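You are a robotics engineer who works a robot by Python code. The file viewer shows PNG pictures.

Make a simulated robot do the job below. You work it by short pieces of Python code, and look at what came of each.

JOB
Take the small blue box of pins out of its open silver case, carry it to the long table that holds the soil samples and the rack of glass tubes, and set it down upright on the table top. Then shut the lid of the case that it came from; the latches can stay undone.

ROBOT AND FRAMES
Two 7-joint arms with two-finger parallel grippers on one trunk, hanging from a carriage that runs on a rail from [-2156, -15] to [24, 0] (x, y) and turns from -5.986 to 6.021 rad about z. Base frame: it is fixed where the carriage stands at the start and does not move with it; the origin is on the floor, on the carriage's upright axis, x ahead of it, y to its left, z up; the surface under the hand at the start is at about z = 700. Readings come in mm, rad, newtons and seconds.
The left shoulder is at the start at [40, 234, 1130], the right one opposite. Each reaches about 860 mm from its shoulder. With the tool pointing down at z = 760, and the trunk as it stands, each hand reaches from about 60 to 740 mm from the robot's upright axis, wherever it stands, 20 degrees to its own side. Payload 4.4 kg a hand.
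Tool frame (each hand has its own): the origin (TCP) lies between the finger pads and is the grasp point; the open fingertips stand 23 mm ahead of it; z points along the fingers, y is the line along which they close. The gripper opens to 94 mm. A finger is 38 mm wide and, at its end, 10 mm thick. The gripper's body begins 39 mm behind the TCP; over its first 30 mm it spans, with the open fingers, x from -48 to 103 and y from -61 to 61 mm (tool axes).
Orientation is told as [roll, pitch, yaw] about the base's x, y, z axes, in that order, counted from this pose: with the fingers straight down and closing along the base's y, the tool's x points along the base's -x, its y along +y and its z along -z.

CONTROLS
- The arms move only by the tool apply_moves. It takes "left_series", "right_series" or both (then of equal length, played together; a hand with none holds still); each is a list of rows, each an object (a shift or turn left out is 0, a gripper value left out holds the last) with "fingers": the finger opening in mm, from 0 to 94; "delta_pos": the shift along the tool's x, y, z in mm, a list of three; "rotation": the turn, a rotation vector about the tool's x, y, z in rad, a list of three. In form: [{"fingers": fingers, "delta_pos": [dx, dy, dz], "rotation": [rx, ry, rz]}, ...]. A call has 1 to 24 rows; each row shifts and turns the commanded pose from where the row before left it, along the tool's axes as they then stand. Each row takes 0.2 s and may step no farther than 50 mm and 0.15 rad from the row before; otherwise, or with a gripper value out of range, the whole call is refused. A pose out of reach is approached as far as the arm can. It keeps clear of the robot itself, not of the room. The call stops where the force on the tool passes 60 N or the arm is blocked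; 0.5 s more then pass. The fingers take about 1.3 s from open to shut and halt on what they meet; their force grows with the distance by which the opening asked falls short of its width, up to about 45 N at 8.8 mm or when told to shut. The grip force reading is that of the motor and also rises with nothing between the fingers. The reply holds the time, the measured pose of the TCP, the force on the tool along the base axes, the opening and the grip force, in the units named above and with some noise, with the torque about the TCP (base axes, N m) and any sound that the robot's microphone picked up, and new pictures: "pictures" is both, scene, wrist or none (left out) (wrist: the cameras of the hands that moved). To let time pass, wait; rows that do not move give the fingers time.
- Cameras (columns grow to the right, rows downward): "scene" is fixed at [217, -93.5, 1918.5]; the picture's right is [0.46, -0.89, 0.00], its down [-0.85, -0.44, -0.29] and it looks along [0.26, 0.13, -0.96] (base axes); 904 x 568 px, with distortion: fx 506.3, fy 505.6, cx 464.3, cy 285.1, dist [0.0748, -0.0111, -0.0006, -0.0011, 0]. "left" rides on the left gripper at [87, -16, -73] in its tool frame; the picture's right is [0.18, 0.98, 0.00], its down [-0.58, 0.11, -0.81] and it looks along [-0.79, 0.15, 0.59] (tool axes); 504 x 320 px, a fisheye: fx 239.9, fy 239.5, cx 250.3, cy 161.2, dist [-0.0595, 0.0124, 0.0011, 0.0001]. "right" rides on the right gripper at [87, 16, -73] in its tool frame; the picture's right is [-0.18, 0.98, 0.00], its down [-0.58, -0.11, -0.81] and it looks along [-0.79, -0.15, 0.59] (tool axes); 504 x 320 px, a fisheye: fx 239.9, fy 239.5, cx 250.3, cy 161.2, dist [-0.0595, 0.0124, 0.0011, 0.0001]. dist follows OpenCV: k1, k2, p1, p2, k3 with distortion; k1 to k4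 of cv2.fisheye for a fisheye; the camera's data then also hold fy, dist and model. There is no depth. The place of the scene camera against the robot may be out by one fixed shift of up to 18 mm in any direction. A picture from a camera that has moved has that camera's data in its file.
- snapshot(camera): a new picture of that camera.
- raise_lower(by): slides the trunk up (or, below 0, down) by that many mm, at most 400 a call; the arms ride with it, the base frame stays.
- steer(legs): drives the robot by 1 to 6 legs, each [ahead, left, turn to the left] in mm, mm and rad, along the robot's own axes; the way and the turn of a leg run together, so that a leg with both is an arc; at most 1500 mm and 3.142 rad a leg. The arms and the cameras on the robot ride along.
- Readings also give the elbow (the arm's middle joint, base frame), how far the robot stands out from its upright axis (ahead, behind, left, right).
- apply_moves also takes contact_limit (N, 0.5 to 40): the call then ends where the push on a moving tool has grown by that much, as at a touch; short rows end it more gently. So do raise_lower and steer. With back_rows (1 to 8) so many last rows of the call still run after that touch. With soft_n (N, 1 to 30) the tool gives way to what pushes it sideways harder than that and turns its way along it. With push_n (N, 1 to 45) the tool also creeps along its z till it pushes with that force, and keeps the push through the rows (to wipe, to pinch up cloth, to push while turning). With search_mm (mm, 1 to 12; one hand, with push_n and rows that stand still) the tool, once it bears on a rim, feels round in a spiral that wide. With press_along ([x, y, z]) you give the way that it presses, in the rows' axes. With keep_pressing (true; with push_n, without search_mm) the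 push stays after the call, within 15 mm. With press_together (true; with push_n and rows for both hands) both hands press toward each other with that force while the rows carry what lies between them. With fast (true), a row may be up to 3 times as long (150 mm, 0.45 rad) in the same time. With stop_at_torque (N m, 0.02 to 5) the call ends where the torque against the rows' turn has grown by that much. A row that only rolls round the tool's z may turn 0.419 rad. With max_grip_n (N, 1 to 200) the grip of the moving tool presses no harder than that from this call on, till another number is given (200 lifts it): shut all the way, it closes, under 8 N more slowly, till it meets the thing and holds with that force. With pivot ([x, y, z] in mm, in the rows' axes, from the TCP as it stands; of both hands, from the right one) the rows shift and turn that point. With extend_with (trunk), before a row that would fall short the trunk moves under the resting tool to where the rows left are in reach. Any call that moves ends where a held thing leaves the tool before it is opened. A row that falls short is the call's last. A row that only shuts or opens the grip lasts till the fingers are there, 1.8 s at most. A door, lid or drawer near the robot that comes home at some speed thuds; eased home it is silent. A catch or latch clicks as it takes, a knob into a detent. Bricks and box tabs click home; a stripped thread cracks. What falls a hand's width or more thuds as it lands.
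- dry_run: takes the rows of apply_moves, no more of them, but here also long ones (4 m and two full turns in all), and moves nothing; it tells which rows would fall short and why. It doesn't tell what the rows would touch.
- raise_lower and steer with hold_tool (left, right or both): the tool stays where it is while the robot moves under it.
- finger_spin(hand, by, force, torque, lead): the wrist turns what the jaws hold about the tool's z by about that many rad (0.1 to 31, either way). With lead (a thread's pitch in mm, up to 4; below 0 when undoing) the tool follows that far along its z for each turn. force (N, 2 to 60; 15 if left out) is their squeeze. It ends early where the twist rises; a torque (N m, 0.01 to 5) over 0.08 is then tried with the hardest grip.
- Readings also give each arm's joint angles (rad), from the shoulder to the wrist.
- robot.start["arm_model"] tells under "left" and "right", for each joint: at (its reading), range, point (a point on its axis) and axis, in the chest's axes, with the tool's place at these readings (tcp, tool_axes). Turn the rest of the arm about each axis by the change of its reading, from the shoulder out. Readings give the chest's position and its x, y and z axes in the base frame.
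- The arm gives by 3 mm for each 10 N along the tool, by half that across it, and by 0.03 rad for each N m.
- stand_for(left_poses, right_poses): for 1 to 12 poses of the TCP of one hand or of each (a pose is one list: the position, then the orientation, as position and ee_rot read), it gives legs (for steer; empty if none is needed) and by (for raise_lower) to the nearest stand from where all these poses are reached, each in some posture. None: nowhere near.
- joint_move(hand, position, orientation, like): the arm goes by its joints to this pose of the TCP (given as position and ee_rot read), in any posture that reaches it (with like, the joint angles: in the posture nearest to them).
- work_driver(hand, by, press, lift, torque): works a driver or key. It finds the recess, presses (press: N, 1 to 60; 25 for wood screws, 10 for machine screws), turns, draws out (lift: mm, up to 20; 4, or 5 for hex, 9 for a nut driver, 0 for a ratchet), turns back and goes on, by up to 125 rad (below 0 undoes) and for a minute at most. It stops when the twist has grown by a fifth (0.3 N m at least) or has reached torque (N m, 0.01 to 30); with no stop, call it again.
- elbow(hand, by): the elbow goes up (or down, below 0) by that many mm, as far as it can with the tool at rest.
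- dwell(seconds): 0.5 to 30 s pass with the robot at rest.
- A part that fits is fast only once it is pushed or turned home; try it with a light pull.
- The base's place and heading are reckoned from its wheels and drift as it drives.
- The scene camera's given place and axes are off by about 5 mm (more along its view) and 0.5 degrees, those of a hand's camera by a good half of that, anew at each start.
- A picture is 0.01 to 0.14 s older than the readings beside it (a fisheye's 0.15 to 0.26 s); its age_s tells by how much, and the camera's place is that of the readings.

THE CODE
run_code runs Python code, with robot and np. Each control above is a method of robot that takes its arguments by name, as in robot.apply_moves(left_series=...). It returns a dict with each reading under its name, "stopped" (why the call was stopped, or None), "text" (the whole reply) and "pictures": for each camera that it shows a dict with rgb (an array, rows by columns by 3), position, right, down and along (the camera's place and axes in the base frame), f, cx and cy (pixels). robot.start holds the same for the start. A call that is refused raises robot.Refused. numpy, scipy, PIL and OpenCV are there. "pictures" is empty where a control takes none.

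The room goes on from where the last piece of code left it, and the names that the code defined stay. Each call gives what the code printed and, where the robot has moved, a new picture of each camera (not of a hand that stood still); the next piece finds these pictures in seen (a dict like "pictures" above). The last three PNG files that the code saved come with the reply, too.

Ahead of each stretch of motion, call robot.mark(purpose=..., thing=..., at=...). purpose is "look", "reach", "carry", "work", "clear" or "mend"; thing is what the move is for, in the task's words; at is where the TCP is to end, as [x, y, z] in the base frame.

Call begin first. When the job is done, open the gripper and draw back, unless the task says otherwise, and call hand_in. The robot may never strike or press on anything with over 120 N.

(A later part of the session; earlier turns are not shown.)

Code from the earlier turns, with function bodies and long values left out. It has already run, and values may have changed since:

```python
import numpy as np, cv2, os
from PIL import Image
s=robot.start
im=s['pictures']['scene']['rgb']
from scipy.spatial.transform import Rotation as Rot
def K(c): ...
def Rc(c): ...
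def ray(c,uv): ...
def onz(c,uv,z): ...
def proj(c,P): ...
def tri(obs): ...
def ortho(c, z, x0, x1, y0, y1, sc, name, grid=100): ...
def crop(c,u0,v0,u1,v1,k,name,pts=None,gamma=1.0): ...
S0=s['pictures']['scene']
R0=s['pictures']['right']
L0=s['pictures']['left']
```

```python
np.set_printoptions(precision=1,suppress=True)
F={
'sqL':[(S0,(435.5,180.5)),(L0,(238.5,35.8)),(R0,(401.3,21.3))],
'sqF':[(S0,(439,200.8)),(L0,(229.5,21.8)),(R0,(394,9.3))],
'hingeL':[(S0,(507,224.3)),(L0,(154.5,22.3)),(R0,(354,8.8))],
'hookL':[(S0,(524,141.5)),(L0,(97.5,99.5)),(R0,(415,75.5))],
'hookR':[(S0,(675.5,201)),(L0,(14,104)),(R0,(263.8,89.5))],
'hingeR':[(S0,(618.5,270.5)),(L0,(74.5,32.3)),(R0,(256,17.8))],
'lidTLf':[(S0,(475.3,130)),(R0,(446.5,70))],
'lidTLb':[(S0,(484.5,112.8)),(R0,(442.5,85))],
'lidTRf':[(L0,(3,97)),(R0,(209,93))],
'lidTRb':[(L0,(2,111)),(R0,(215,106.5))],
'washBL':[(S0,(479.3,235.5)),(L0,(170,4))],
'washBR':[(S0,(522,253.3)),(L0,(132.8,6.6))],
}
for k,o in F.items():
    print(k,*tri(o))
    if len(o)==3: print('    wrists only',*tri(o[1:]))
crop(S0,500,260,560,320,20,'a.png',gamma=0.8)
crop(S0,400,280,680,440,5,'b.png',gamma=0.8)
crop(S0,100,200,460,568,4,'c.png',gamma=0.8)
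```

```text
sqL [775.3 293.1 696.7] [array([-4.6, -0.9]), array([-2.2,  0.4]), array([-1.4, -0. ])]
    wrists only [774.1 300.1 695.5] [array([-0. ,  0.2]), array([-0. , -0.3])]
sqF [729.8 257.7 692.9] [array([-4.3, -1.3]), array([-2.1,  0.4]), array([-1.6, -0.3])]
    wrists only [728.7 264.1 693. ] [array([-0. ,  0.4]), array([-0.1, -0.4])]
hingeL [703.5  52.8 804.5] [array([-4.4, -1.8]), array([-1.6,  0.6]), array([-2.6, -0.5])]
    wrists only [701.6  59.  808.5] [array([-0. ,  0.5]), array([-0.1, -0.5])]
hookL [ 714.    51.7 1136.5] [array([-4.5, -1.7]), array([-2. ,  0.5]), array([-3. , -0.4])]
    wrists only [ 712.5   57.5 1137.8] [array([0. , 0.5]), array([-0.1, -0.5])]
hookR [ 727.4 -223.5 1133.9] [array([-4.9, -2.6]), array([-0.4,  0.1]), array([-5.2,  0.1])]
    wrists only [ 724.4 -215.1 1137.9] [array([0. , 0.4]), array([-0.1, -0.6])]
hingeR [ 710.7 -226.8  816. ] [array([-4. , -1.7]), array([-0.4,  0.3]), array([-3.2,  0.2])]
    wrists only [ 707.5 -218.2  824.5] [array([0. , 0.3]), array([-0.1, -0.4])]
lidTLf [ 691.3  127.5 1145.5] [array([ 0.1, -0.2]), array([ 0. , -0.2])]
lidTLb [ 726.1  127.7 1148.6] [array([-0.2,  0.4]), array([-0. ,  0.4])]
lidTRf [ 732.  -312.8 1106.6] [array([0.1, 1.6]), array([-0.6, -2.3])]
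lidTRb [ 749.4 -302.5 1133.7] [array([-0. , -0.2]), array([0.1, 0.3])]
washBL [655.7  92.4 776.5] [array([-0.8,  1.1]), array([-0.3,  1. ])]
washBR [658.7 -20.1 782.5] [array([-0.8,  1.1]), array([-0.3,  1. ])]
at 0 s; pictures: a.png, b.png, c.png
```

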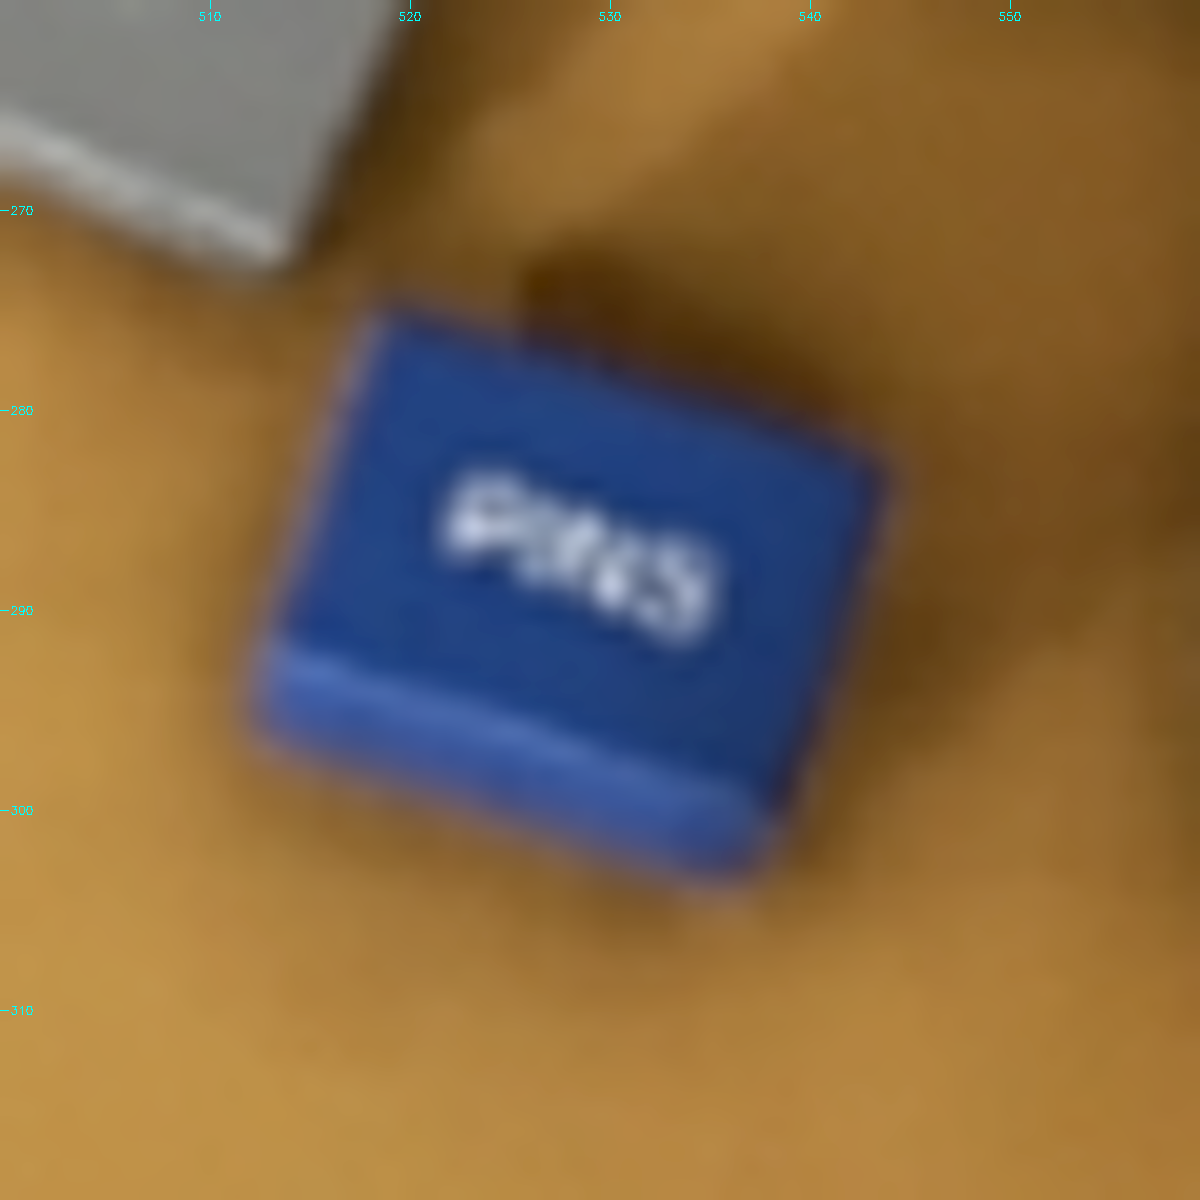

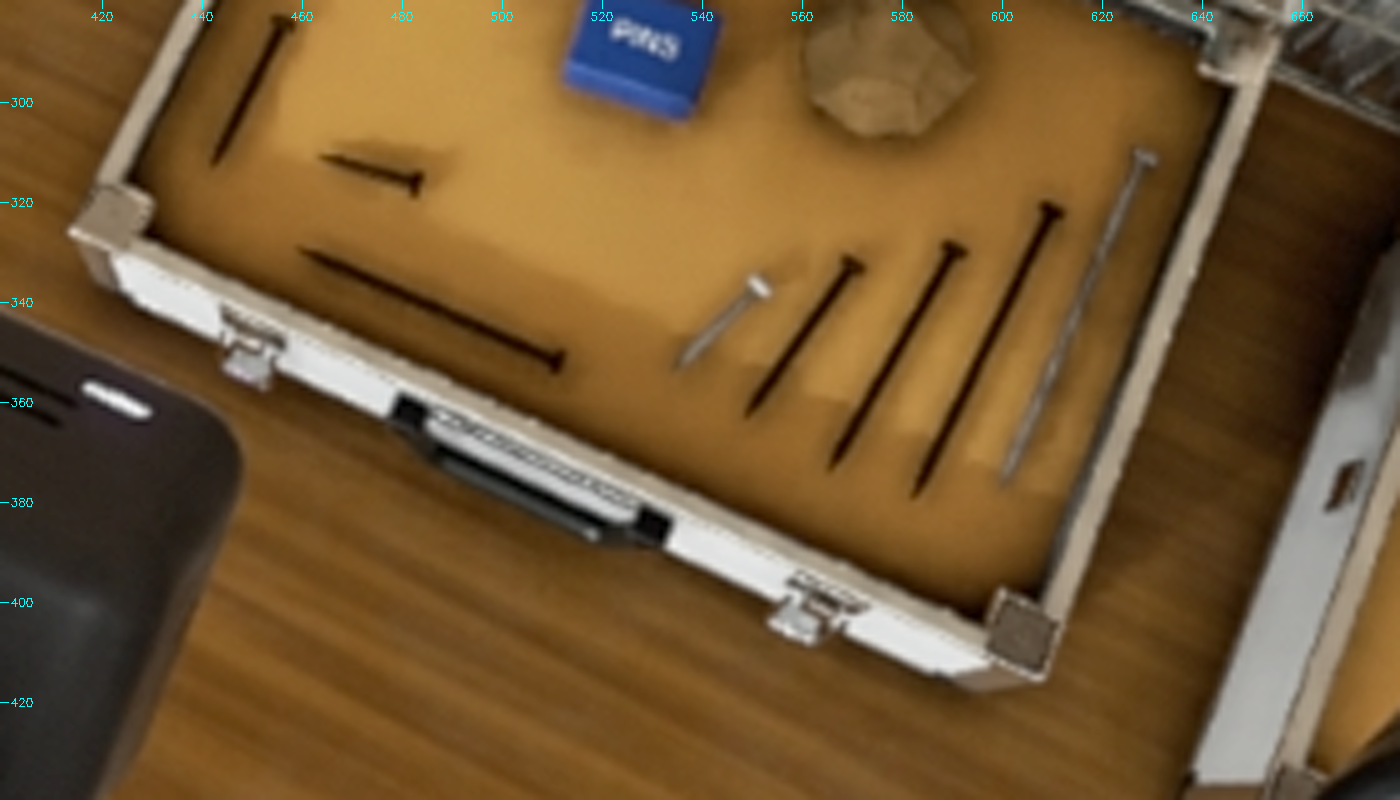

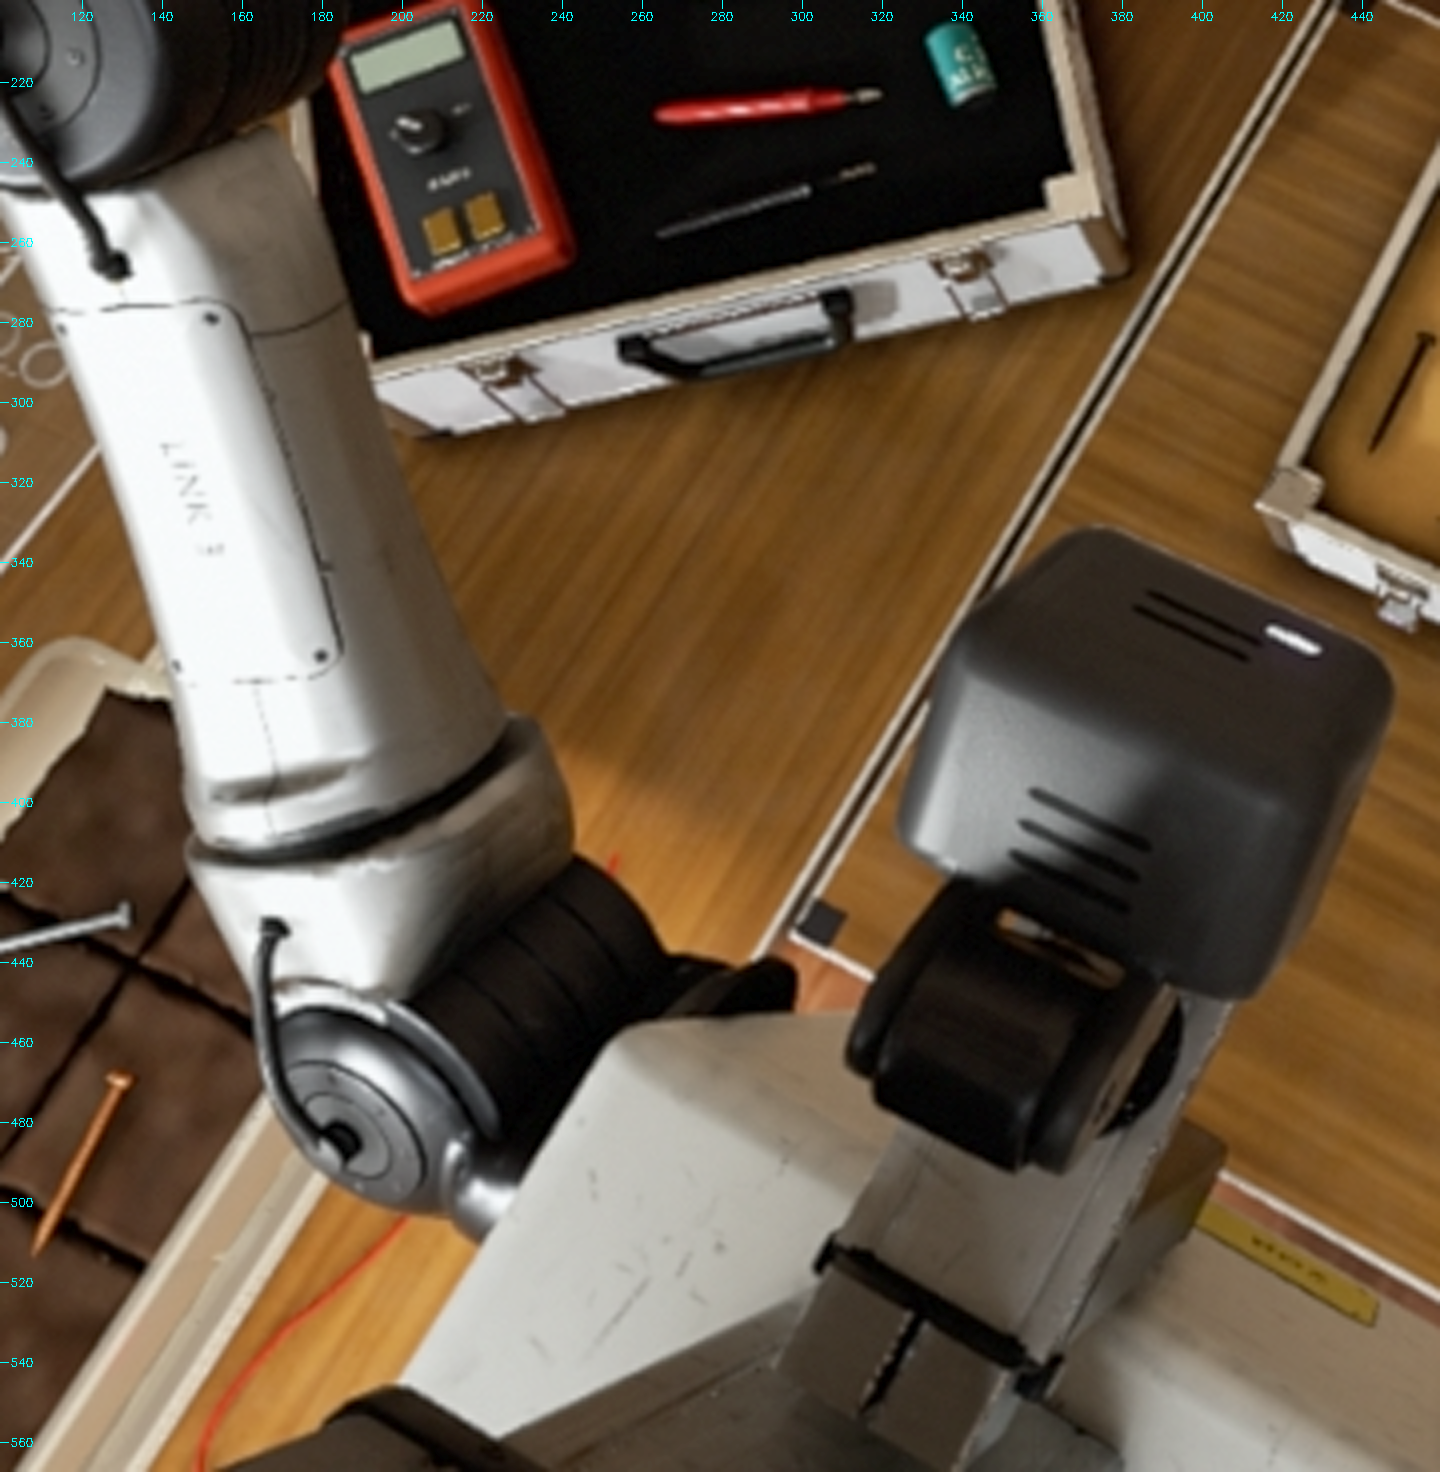

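```python
from scipy.optimize import least_squares
def adj(c,p):
    c2=dict(c); R=Rc(c); R2=R@Rot.from_rotvec(p[3:]).as_matrix()
    c2['position']=c['position']+R@p[:3]; c2['right'],c2['down'],c2['along']=R2.T
    return c2
S0['n']='S';L0['n']='L';R0['n']='R'
def bundle(F,zfix={}):
    names=list(F); P0=np.array([tri(F[k])[0] for k in names])
    sig=np.r_[[11]*3,[.009]*3,[2.5]*3,[.005]*3,[2.5]*3,[.005]*3]
    def res(x):
        cp={'S':x[0:6]*sig[0:6],'L':x[6:12]*sig[6:12],'R':x[12:18]*sig[12:18]}; P=x[18:].reshape(-1,3); r=list(x[:18])
        for k,p in zip(names,P):
            for c,uv in F[k]: r+=list((proj(adj(c,cp[c['n']]),p)[0]-uv)/0.7)
            if k in zfix: r.append((p[2]-zfix[k][0])/zfix[k][1])
        return np.array(r)
    o=least_squares(res,np.r_[np.zeros(18),P0.ravel()],loss='soft_l1')
    x=o.x; cp={'S':x[0:6]*sig[0:6],'L':x[6:12]*sig[6:12],'R':x[12:18]*sig[12:18]}
    for k in cp: print(k,cp[k][:3],np.degrees(cp[k][3:]).round(2).tolist())
    P=dict(zip(names,x[18:].reshape(-1,3)))
    for k in names: print(k,P[k],[np.round(proj(adj(c,cp[c['n']]),P[k])[0]-uv,1).tolist() for c,uv in F[k]])
    return cp,P
F.pop('lidTRf');F.pop('lidTRb')
F['batt']=[(S0,(326,178)),(L0,(325,16))]
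cp,P=bundle(F,{'sqL':(700,5),'sqF':(700,5)})
S=adj(S0,cp['S']);L=adj(L0,cp['L']);Rr=adj(R0,cp['R'])
bx=[(518.5,274.3),(544,282.3),(538.3,300),(513,292)]
for z in (780,790,800):
    B=onz(S,bx,z);print(z,B.mean(0),np.linalg.norm(B-np.roll(B,-1,0),axis=1),np.degrees(np.arctan2(*(B[1]-B[0]+B[2]-B[3])[[1,0]]))+90)
for z in (800,810,820):
    print(z,onz(S,[(413,326),(608.5,415.5),(656,286),(472,211)],z))
print('bottom',onz(S,[(421,337),(594,417.5)],700))
# wall rail top line
for z in (700,750,800,850):
    print(z,onz(S,[(410,126),(474,155)],z)[:,0],onz(L,[(175,61),(255,68)],z)[:,0],onz(Rr,[(432,51)],z)[0])
ortho(S,700,-100,900,-500,900,1,'o.png')
```

```text
S [-4.6 -6.3  2.6] [0.0, -0.51, -0.32]
L [-0.4  0.4  0.7] [-0.07, -0.07, -0.04]
R [-0.3 -0.3 -1.1] [0.04, 0.06, 0.02]
sqL [773.4 298.7 700.2] [[-0.1, 0.3], [0.0, 0.0], [0.0, 0.4]]
sqF [726.7 262.6 698.9] [[0.1, -0.1], [-0.1, -0.1], [0.1, -0.0]]
hingeL [700.6  58.7 811.1] [[-0.1, -0.3], [-0.0, -0.1], [-0.2, -0.2]]
hookL [ 712.    58.1 1139.2] [[0.1, 0.3], [0.1, 0.1], [0.1, 0.1]]
hookR [ 723.9 -215.  1138.8] [[-0.2, -0.1], [-0.1, -0.1], [-0.2, 0.0]]
hingeR [ 706.4 -217.1  827.3] [[0.1, -0.1], [0.0, -0.1], [0.1, -0.1]]
lidTLf [ 701.8  148.4 1127.1] [[0.1, -0.3], [0.0, -0.3]]
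lidTLb [ 738.7  149.  1129.6] [[-0.0, 0.0], [-0.0, 0.0]]
washBL [643.2 103.  814.2] [[-0.0, 0.0], [-0.0, 0.0]]
washBR [648.3  -5.3 814.7] [[-0.1, 0.2], [-0.0, 0.3]]
batt [613.5 513.5 789.8] [[-0.1, 0.0], [-0.1, 0.1]]
780 [592.9 -52.8 780. ] [62.4 45.8 61.3 45.9] 8.961281852382044
790 [589.6 -53.1 790. ] [61.9 45.4 60.8 45.5] 8.961281852382015
800 [586.4 -53.4 800. ] [61.3 45.  60.3 45.1] 8.961281852381987
800 [[ 383.7  137.7  800. ]
 [ 406.9 -325.1  800. ]
 [ 722.2 -309.4  800. ]
 [ 697.3  150.2  800. ]]
810 [[ 382.2  135.7  810. ]
 [ 405.2 -323.   810. ]
 [ 717.8 -307.4  810. ]
 [ 693.1  148.   810. ]]
820 [[ 380.8  133.7  820. ]
 [ 403.5 -320.9  820. ]
 [ 713.3 -305.4  820. ]
 [ 688.8  145.9  820. ]]
bottom [[ 383.3  127.   700. ]
 [ 403.8 -319.   700. ]]
700 [888.7 890.1] [896.5 889.4] 888.701810635408
750 [861.2 862.6] [866.3 859.7] 862.3823830286922
800 [833.8 835.2] [836.1 830. ] 836.0629554219764
850 [806.4 807.7] [805.9 800.3] 809.7435278152607
at 0 s; pictures: o.png
```

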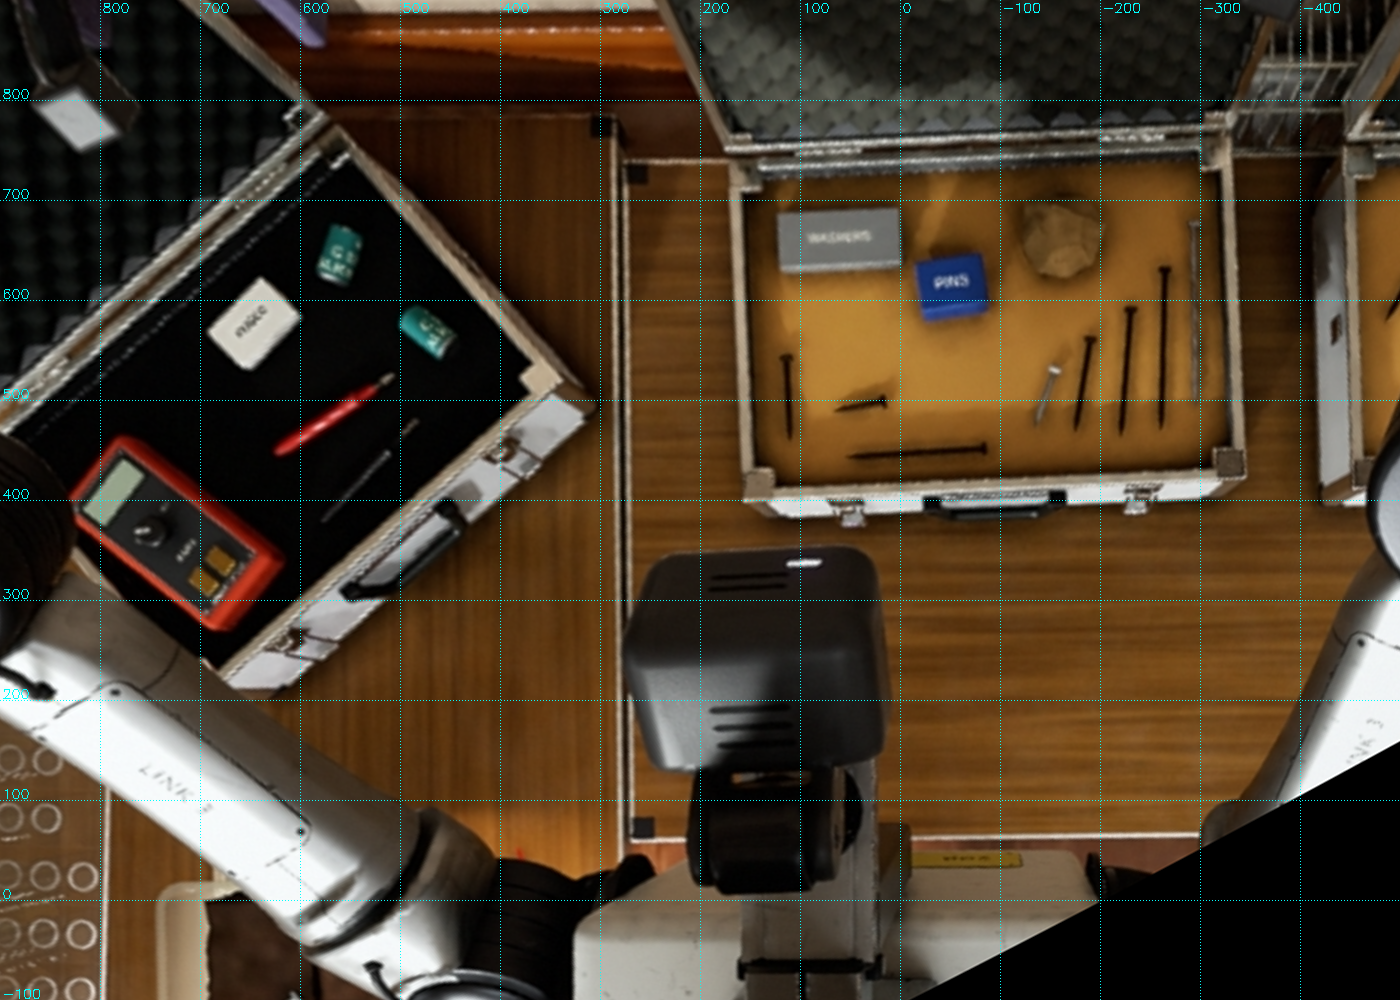

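```python
RT0=np.diag([-1.,1,-1])
def Rm(rpy): return Rot.from_euler('xyz',rpy).as_matrix()@RT0
def rpy(R): return Rot.from_matrix(R@RT0).as_euler('xyz')
cmd={'left':(np.array([546.,296,1349.6]),Rm([0,0,0])),'right':(np.array([584.4,-210.7,1371.2]),Rm([0,0,0]))}
def rows_from(start,poses,fing=None):
    p,R=start;rows=[]
    for i,(q,Q) in enumerate(poses):
        r={'delta_pos':(R.T@(q-p)).tolist(),'rotation':Rot.from_matrix(R.T@Q).as_rotvec().tolist()}
        if fing is not None:
            f=fing[i] if hasattr(fing,'__len__') else fing
            if f is not None: r['fingers']=float(f)
        rows.append(r);p,R=q,Q
    return rows
def bez(C,t):
    C=[np.array(c,float) for c in C]
    while len(C)>1: C=[a*(1-t)+b*t for a,b in zip(C,C[1:])]
    return C[0]
def prof(n,a=0.25):
    t=(np.arange(n)+.5)/n; v=np.minimum(1,np.minimum(t,1-t)/a); s=np.cumsum(v); return s/s[-1]
def curve(start,C,R1,n,r0=0,r1=1):
    p,R=start; C=[p]+list(C); ts=np.linspace(0,1,400); Q=np.array([bez(C,t) for t in ts])
    Ls=np.r_[0,np.cumsum(np.linalg.norm(np.diff(Q,axis=0),axis=1))]; rv=Rot.from_matrix(R.T@R1).as_rotvec(); out=[]
    for s_ in prof(n):
        t=np.interp(s_*Ls[-1],Ls,ts); u=np.clip((s_-r0)/(r1-r0),0,1)
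        out.append((bez(C,t),R@Rot.from_rotvec(rv*u).as_matrix()))
    return out
def chk(rows): print(len(rows),'max step',max(np.linalg.norm(r['delta_pos']) for r in rows),max(np.linalg.norm(r['rotation']) for r in rows))
def meas(r,h): return np.array(r[h+'_position']),Rm(r[h+'_ee_rot'])
def go(h,poses,fing=None,**kw):
    r=robot.apply_moves(**{h+'_series':rows_from(cmd[h],poses,fing)},**kw)
    cmd[h]=poses[-1] if not r['stopped'] else meas(r,h)
    print(r['text']); return r
Rg=Rm([0,0,np.radians(-81)])
p1=curve(cmd['left'],[(560,150,1230),(578,-53,1080),(582,-53,915)],Rg,18,0,0.9)
rw=rows_from(cmd['left'],p1,72);chk(rw)
print(robot.dry_run(left_series=rw)['text'])
key=[p1[5],p1[10],p1[-1],(np.array([583,-53,795.]),Rg),(np.array([570,-40,920.]),Rg),(np.array([230,400,880.]),Rg),(np.array([200,410,727.]),Rg)]
d=robot.dry_run(left_series=rows_from(cmd['left'],key));print(d)
```

```text
18 max step 42.438357024200215 0.11587841755044338
every row is in reach
{'stopped': None, 'text': 'left hand would fall short: row 6, 7 (row 6: joint 4 at its end (1 is at the shoulder); short by 101.0 mm and 0.0 rad; another posture of the arm reaches the last pose; with extend_with the robot looks for a place from which the rows are in reach)', 'left hand would fall short': 'row 6, 7 (row 6: joint 4 at its end (1 is at the shoulder); short by 101.0 mm and 0.0 rad; another posture of the arm reaches the last pose; with extend_with the robot looks for a place from which the rows are in reach)', 'pictures': {}}
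at 0 s; pictures: scene
```

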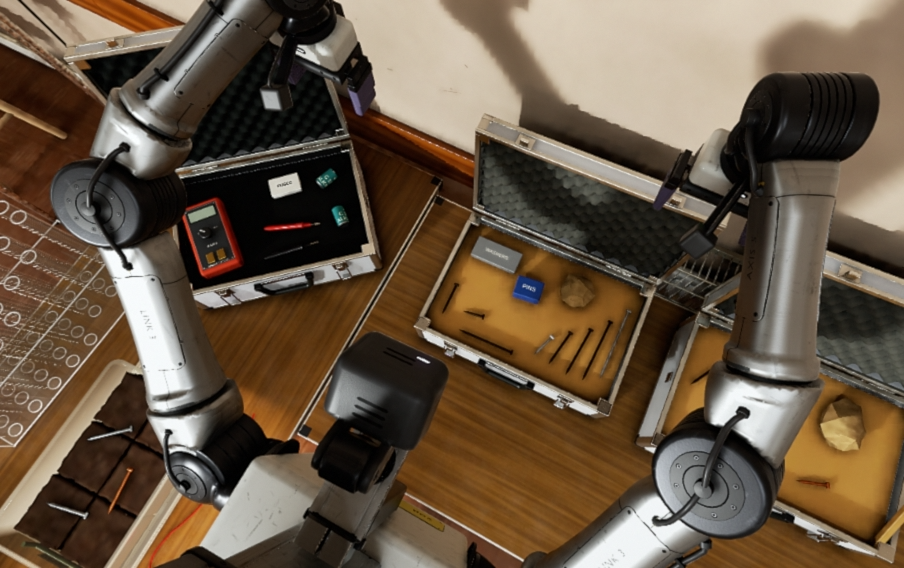

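```python
AM=s['arm_model']
def fk(h,q,chest=np.array([0,0,1130.])):
    m=AM[h];T=np.eye(4);pts=[]
    for i in range(7):
        p=np.array(m['point'][i]);a=np.array(m['axis'][i]);a=a/np.linalg.norm(a)
        pts.append((T@np.r_[p,1])[:3]+chest)
        R=Rot.from_rotvec(a*(q[i]-m['at'][i])).as_matrix();M=np.eye(4);M[:3,:3]=R;M[:3,3]=p-R@p;T=T@M
    return (T@np.r_[m['tcp'],1])[:3]+chest,T[:3,:3]@np.array(m['tool_axes']).T,np.array(pts)
for j4 in (0.035,0.3,1,2,2.513):
    q=list(AM['left']['at']);q[3]=j4;_,_,pts=fk('left',q);print(j4,np.linalg.norm(pts[5]-pts[1]))
for yaw in (0,-45):
  for tgt in [(250,390),(230,400),(200,410)]:
    Rp=Rm([0,0,np.radians(yaw)])
    key=[p1[5],p1[10],p1[-1],(np.array([583,-53,795.]),Rg),(np.array([570,-40,900.]),Rg),(np.array([400,180,890.]),Rm([0,0,np.radians((yaw-81)/2)])),(np.array([tgt[0]+30,tgt[1]-30,800.]),Rp),(np.array([*tgt,765.]),Rp),(np.array([*tgt,720.]),Rp)]
    print(yaw,tgt,robot.dry_run(left_series=rows_from(cmd['left'],key))['text'])
```

```text
0.035 700.9980748185242
0.3 701.5311166961055
1 644.71789317578
2 432.7925334815901
2.513 279.7692972402394
0 (250, 390) every row is in reach
0 (230, 400) every row is in reach
0 (200, 410) every row is in reach
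-45 (250, 390) every row is in reach
-45 (230, 400) every row is in reach
-45 (200, 410) every row is in reach
at 0 s; pictures: scene
```

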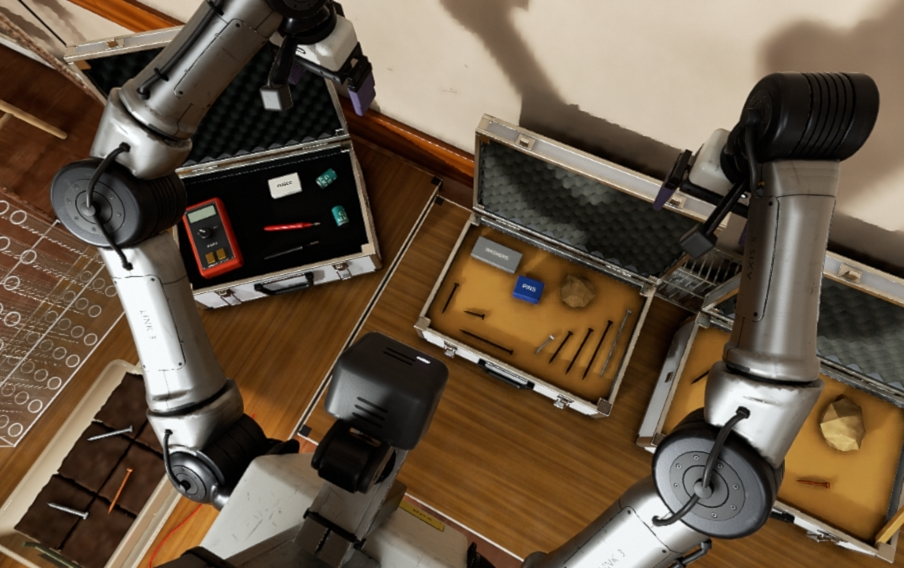

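```python
robot.mark(purpose='reach',thing='small blue box of pins',at=[582,-53,915])
r1=go('left',p1,72,pictures='both')
```

```text
time: 4.0
left_position: [580.5, -52.9, 913.1]
left_ee_rot: [-0.004, -0.002, -1.417]
left_force: [0.4, -0.7, 0.2]
left_ft_torque: [-0.01, -0.01, 0.03]
left_gripper_width: 72.0
left_gripper_force: 0.1
left_joint angles: [1.689, 0.023, -1.948, 1.189, 1.831, -1.272, -0.312]
left_elbow: [413.3, 211.5, 1162.6]
right_position: [585.2, -210.4, 1370.4]
right_ee_rot: [0.001, -0.002, 0.001]
right_force: [-0.6, 0.3, -0.5]
right_ft_torque: [0.03, 0.04, -0.02]
right_gripper_width: 94.0
right_gripper_force: 0.1
right_joint angles: [2.344, 0.272, -1.997, 0.719, -0.935, 2.009, -2.714]
right_elbow: [310.6, -307.9, 1377.0]
left joints allow a turn about the tool's z of: [2.618, -3.491]
trunk travel left (down, up): [-267.0, 503.0]
robot x, y, heading: [3.1, 4.2, -0.002]
stands out: [637.0, 94.0, 302.0, 387.0]
chest position: [-0.8, 1.6, 1130.1]
chest axes: [[1.0, 0.0, 0.0], [0.0, 1.0, 0.0], [0.0, 0.0, 1.0]]
at 4 s; pictures: scene, left
```

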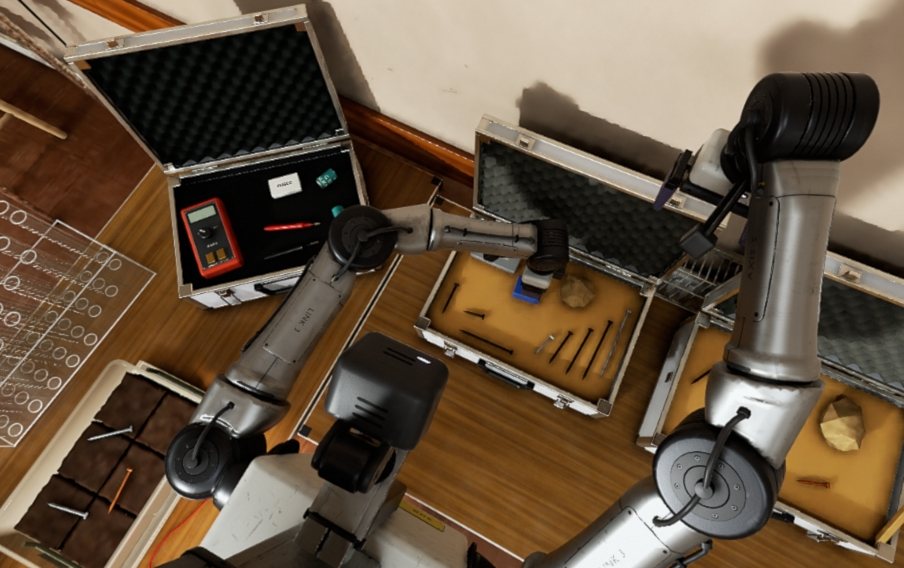

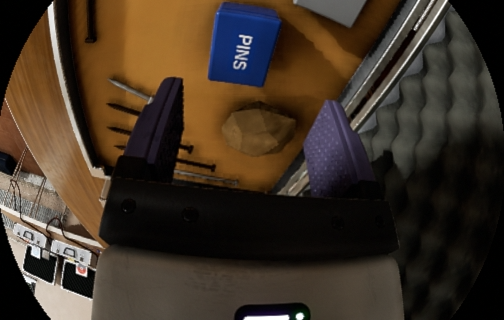

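```python
L1=dict(seen['left']);L1['n']='L';S1=dict(seen['scene']);S1['n']='S'
crop(L1,190,0,370,110,8,'a.png',gamma=0.8)
crop(L1,30,0,300,200,5,'b.png',gamma=0.7)
crop(L1,250,0,480,210,5,'c.png',gamma=0.7)
```

```text
at 4 s; pictures: a.png, b.png, c.png
```

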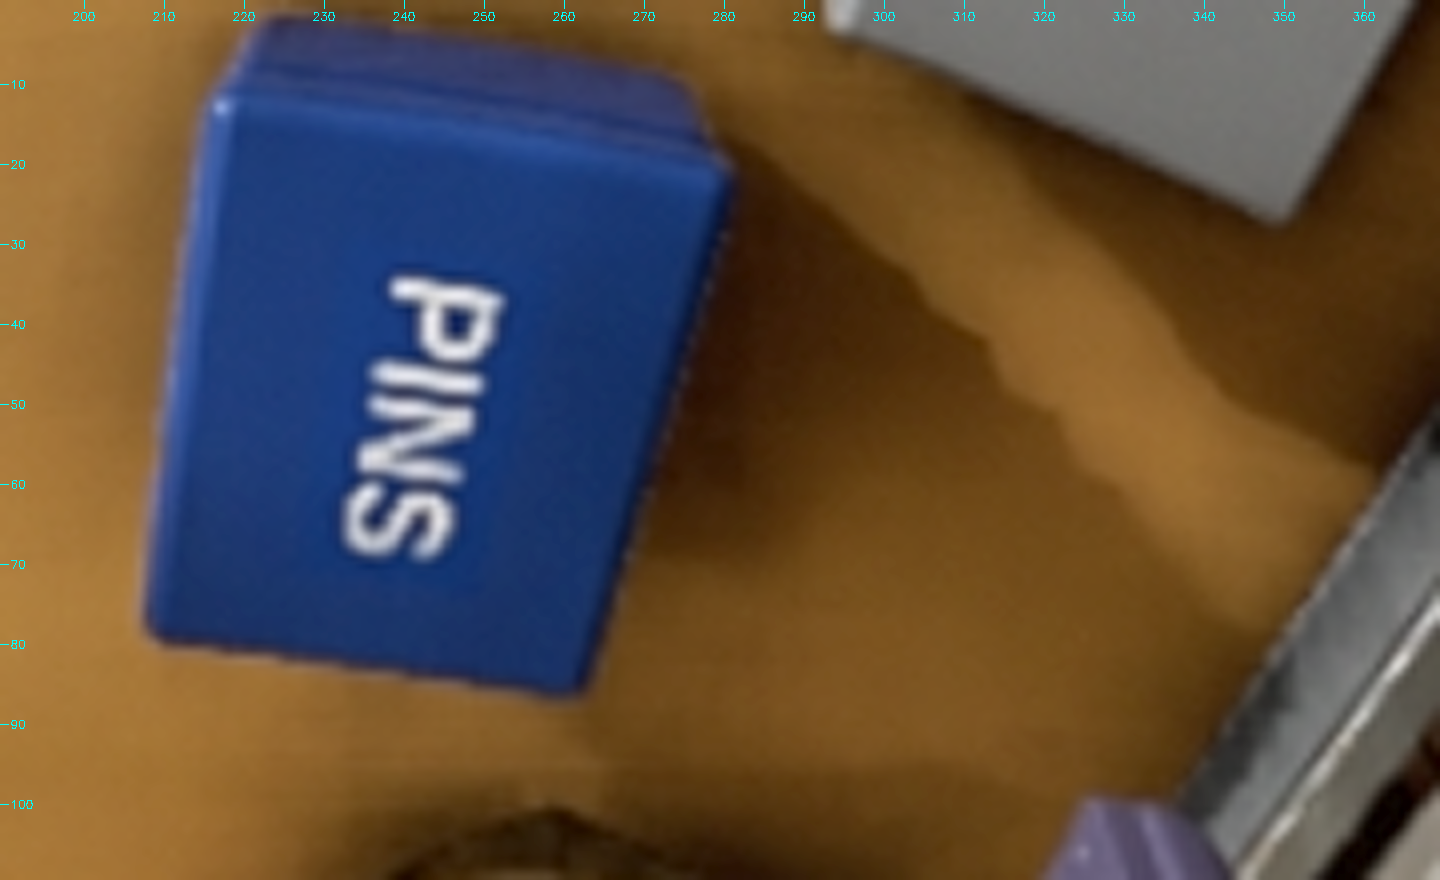

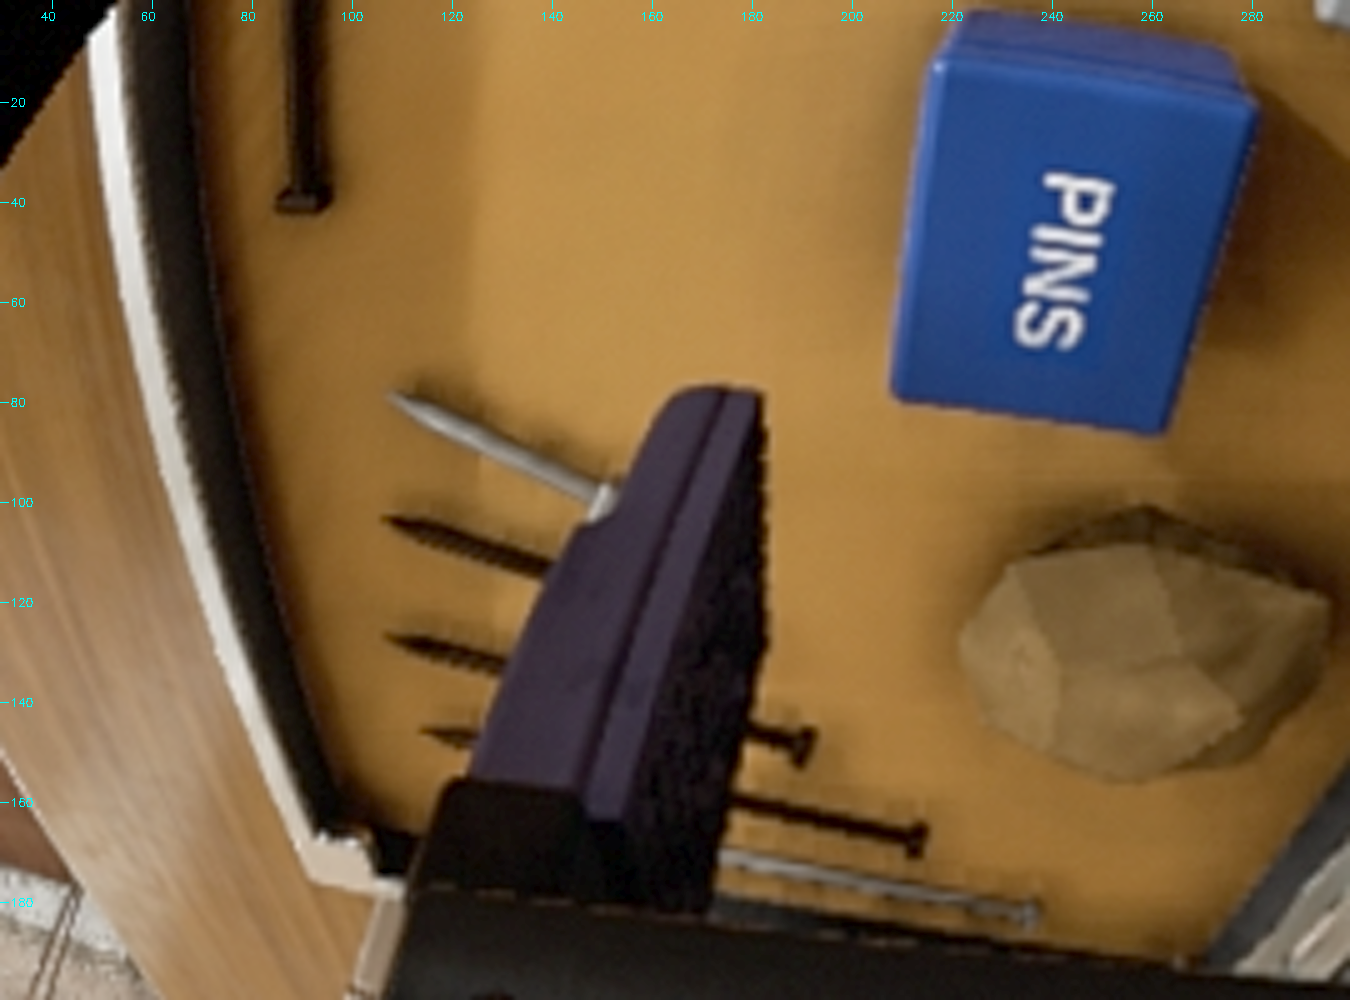

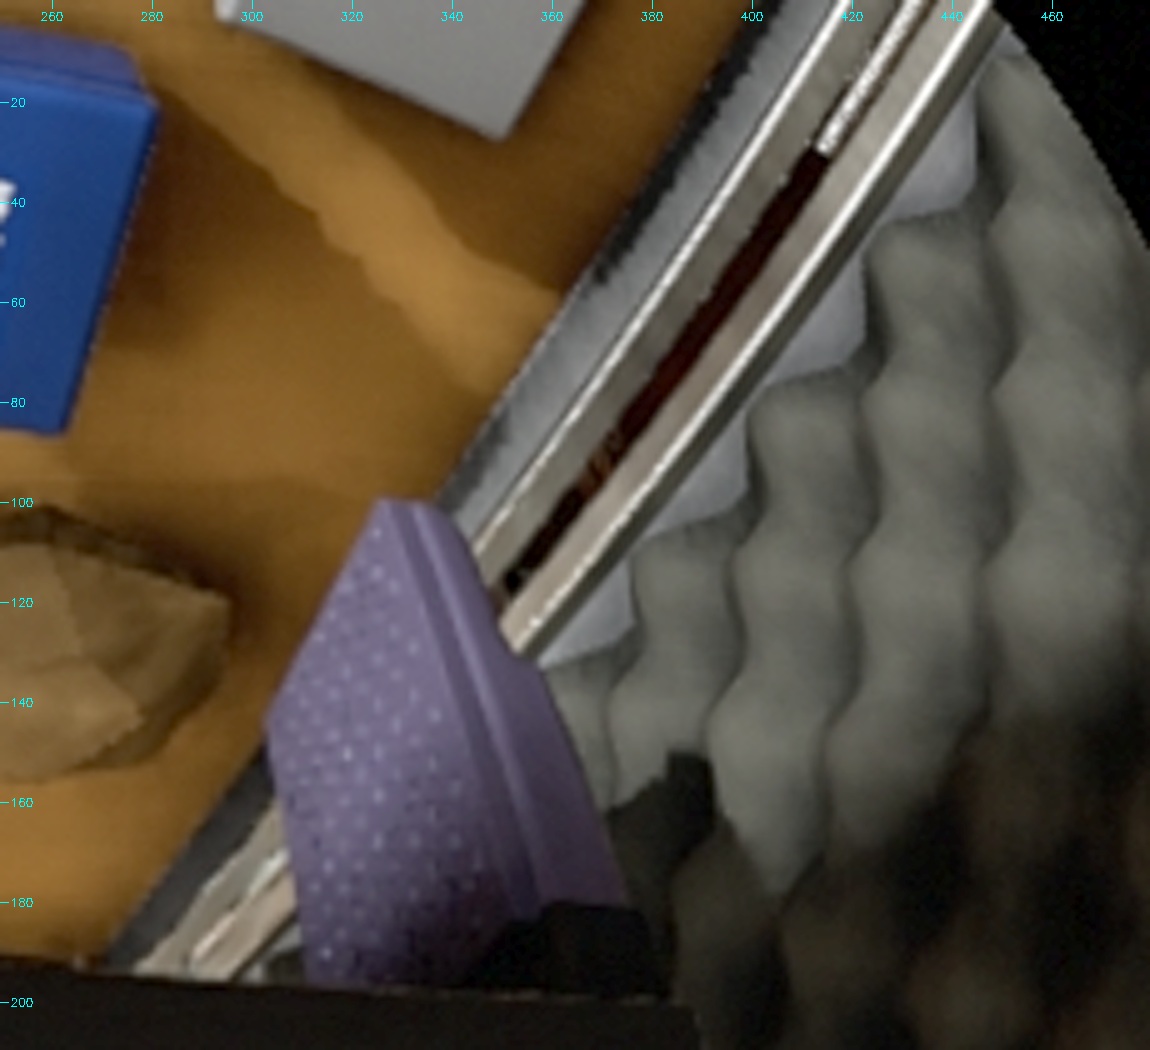

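```python
F['bBL']=[(S0,(518.5,274.3)),(L1,(281.5,20.5))]
F['bBR']=[(S0,(544,282.3)),(L1,(262.8,86.8))]
F['bFR']=[(S0,(538.3,300)),(L1,(207.5,79.8))]
F['bFL']=[(S0,(513,292.3)),(L1,(215.8,11.3))]
F['txt']=[(S0,(528.5,287.3)),(L1,(242.3,52.5))]
F['washBR'].append((L1,(349.8,27.8)))
F['n1']=[(S0,(511.2,351.8)),(L1,(90.5,38.5))]
F['n2t']=[(S0,(534.5,353.5)),(L1,(107,78.3))]
F['n3t']=[(S0,(549,363)),(L1,(105.5,103))]
F['n4t']=[(S0,(565.3,374)),(L1,(106,127))]
F['n4h']=[(S0,(590.5,329.3)),(L1,(190.5,148.5))]
F['n5h']=[(S0,(609.8,321.5)),(L1,(213.5,167.3))]
F['n6h']=[(S0,(628.5,310.8)),(L1,(236,182))]
F['cFR']=[(S0,(608.7,415.3)),(L1,(91,175.5))]
F['hLend']=[(S0,(519.3,229)),(L1,(413.5,30.3)),(L0,(144.5,23))]
cp,P=bundle(F,{'sqL':(700,5),'sqF':(700,5)})
S=adj(S0,cp['S']);La=adj(L1,cp['L'])
zt=np.mean([P[k][2] for k in ('bBL','bBR','bFR','bFL','txt')])
B=onz(La,[(281.5,20.5),(262.8,86.8),(207.5,79.8),(215.8,11.3)],zt);print(B,B.mean(0),np.linalg.norm(B-np.roll(B,-1,0),axis=1),np.degrees(np.arctan2(*(B[1]-B[0]+B[2]-B[3])[[1,0]]))+90)
for h in (25,30,35,40): print(h,proj(La,B[[0,3]]-[0,0,h]).ravel(),proj(S,B[[2,3]]-[0,0,h]).ravel())
ortho(adj(S1,cp['S']),700,-200,800,100,1000,1.1,'o.png')
```

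```text
S [-11.   -7.7  -1.1] [0.04, -0.47, 0.01]
L [1.9 0.7 3. ] [-0.03, 0.09, 0.04]
R [ 1.1 -0.6 -1.7] [0.07, 0.16, 0.21]
sqL [774.  303.8 700.7] [[-0.1, 0.5], [0.1, 0.3], [-0.0, 0.4]]
sqF [727.3 267.8 699.5] [[0.1, 0.1], [0.0, 0.0], [0.2, 0.0]]
hingeL [701.2  63.6 810. ] [[0.0, -0.3], [-0.0, -0.1], [-0.1, -0.2]]
hookL [ 713.1   62.6 1138.2] [[0.2, 0.5], [0.2, 0.3], [0.2, 0.1]]
hookR [ 725.9 -212.5 1135.2] [[0.0, -0.4], [-0.1, -0.3], [-0.1, -0.1]]
hingeR [ 707.3 -213.7  823.1] [[0.2, -0.3], [-0.0, -0.5], [0.0, -0.1]]
lidTLf [ 703.7  154.  1125.9] [[0.1, -0.2], [0.0, -0.2]]
lidTLb [ 740.8  154.4 1128.6] [[-0.0, 0.1], [-0.0, 0.1]]
washBL [643.1 108.3 815.2] [[0.0, -0.1], [0.0, -0.1]]
washBR [648.4  -0.7 812.4] [[0.0, 0.4], [0.1, -0.1], [0.1, 0.0]]
batt [608.7 510.  810.4] [[-0.1, 0.0], [-0.1, 0.1]]
bBL [594.2 -15.9 825.1] [[-0.1, 0.1], [0.0, 0.0]]
bBR [603.4 -75.5 825.7] [[0.0, -0.1], [-0.0, -0.0]]
bFR [559.  -81.5 827.4] [[-0.0, 0.0], [0.0, 0.0]]
bFL [550.  -23.4 825.7] [[0.0, -0.0], [-0.0, -0.0]]
txt [577.3 -49.7 826.6] [[0.3, -0.4], [-0.1, -0.1]]
n1 [432.4 -78.2 795.2] [[0.1, -0.0], [-0.0, -0.0]]
n2t [ 451.9 -125.2  795.9] [[-0.4, 0.1], [0.1, 0.1]]
n3t [ 447.  -162.2  796. ] [[-0.5, 0.2], [0.2, 0.2]]
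n4t [ 442.4 -204.5  796.3] [[0.1, -0.0], [-0.0, -0.0]]
n4h [ 560.4 -214.5  794.9] [[0.0, -0.1], [-0.0, -0.0]]
n5h [ 597.6 -245.8  794.9] [[0.2, -0.4], [-0.2, -0.1]]
n6h [ 639.2 -273.6  794.8] [[0.0, -0.0], [-0.0, -0.0]]
cFR [ 400.7 -316.4  813.5] [[-0.6, 0.3], [0.4, 0.3]]
hLend [703.3  32.3 810.7] [[0.0, -0.3], [-0.1, -0.1], [-0.4, 0.1]]
[[593.9 -15.6 826.1]
 [603.3 -75.2 826.1]
 [559.  -82.3 826.1]
 [550.  -23.2 826.1]] [576.5 -49.1 826.1] [60.3 44.9 59.8 44.5] 8.778403525507287
25 [277.9  10.6 220.    2.5] [537.1 303.2 512.  295.3]
30 [277.2   8.9 220.7   1. ] [536.8 303.8 511.9 295.9]
35 [276.6   7.3 221.4  -0.4] [536.6 304.4 511.7 296.5]
40 [276.    5.8 222.   -1.8] [536.3 304.9 511.5 297. ]
at 4 s; pictures: o.png
```

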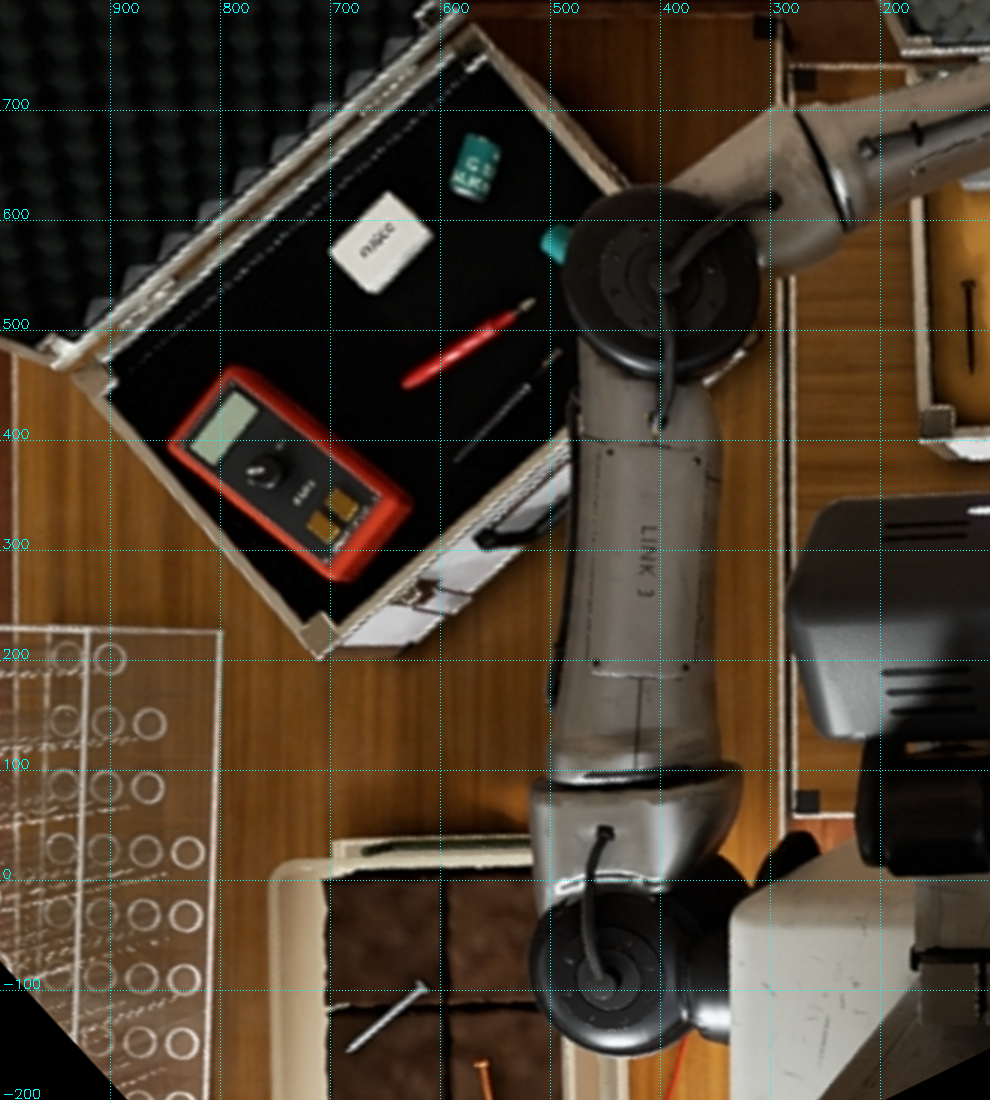

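```python
robot.mark(purpose='reach',thing='small blue box of pins',at=[577,-48.5,824])
p2=curve(cmd['left'],[(577,-48.5,880),(577,-48.5,824.5)],Rg,7)
r2=go('left',p2,72)
if not r2['stopped'] and abs(r2['left_force'][2])<5:
    r3=go('left',[p2[-1]],0,max_grip_n=20,pictures='both')
```

```text
time: 5.8
left_position: [577.8, -49.8, 822.8]
left_ee_rot: [-0.004, -0.002, -1.417]
left_force: [0.4, 0.3, -0.1]
left_ft_torque: [-0.02, 0.03, -0.02]
left_gripper_width: 72.0
left_gripper_force: 0.0
left_joint angles: [1.553, 0.003, -2.011, 1.141, 1.749, -1.166, -0.312]
left_elbow: [415.0, 207.0, 1107.0]
right_position: [585.3, -210.3, 1370.5]
right_ee_rot: [0.001, -0.002, 0.001]
right_force: [0.1, -0.2, 0.1]
right_ft_torque: [0.01, -0.03, -0.04]
right_gripper_width: 94.0
right_gripper_force: 0.0
right_joint angles: [2.344, 0.269, -1.997, 0.716, -0.935, 2.011, -2.716]
right_elbow: [310.6, -307.9, 1377.0]
left joints allow a turn about the tool's z of: [2.618, -3.491]
trunk travel left (down, up): [-267.0, 503.0]
robot x, y, heading: [3.1, 4.2, -0.002]
stands out: [637.0, 94.0, 302.0, 386.0]
chest position: [-0.8, 1.6, 1129.5]
chest axes: [[1.0, 0.0, 0.0], [0.0, 1.0, 0.0], [0.0, 0.0, 1.0]]
time: 7.8
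left_position: [577.8, -49.6, 822.7]
left_ee_rot: [-0.004, -0.002, -1.417]
left_force: [1.0, -0.3, 0.5]
left_mean force: [-0.09, -0.05, -0.22]
left_ft_torque: [-0.04, -0.03, 0.01]
left_gripper_width: 45.1
left_gripper_force: 17.0
left_joint angles: [1.553, 0.003, -2.011, 1.141, 1.749, -1.164, -0.311]
left_elbow: [415.0, 207.0, 1107.0]
right_position: [585.2, -210.3, 1370.4]
right_ee_rot: [0.001, -0.002, 0.001]
right_force: [-0.2, -0.3, 0.3]
right_mean force: [-0.04, -0.01, 0.04]
right_ft_torque: [-0.02, 0.0, 0.01]
right_gripper_width: 94.0
right_gripper_force: 0.1
right_joint angles: [2.344, 0.271, -1.997, 0.716, -0.935, 2.011, -2.716]
right_elbow: [310.6, -307.9, 1377.0]
left joints allow a turn about the tool's z of: [2.618, -3.491]
trunk travel left (down, up): [-267.0, 503.0]
robot x, y, heading: [3.1, 4.2, -0.002]
stands out: [637.0, 94.0, 302.0, 386.0]
chest position: [-0.8, 1.6, 1129.5]
chest axes: [[1.0, 0.0, 0.0], [0.0, 1.0, 0.0], [0.0, 0.0, 1.0]]
at 8 s; pictures: scene, left
```

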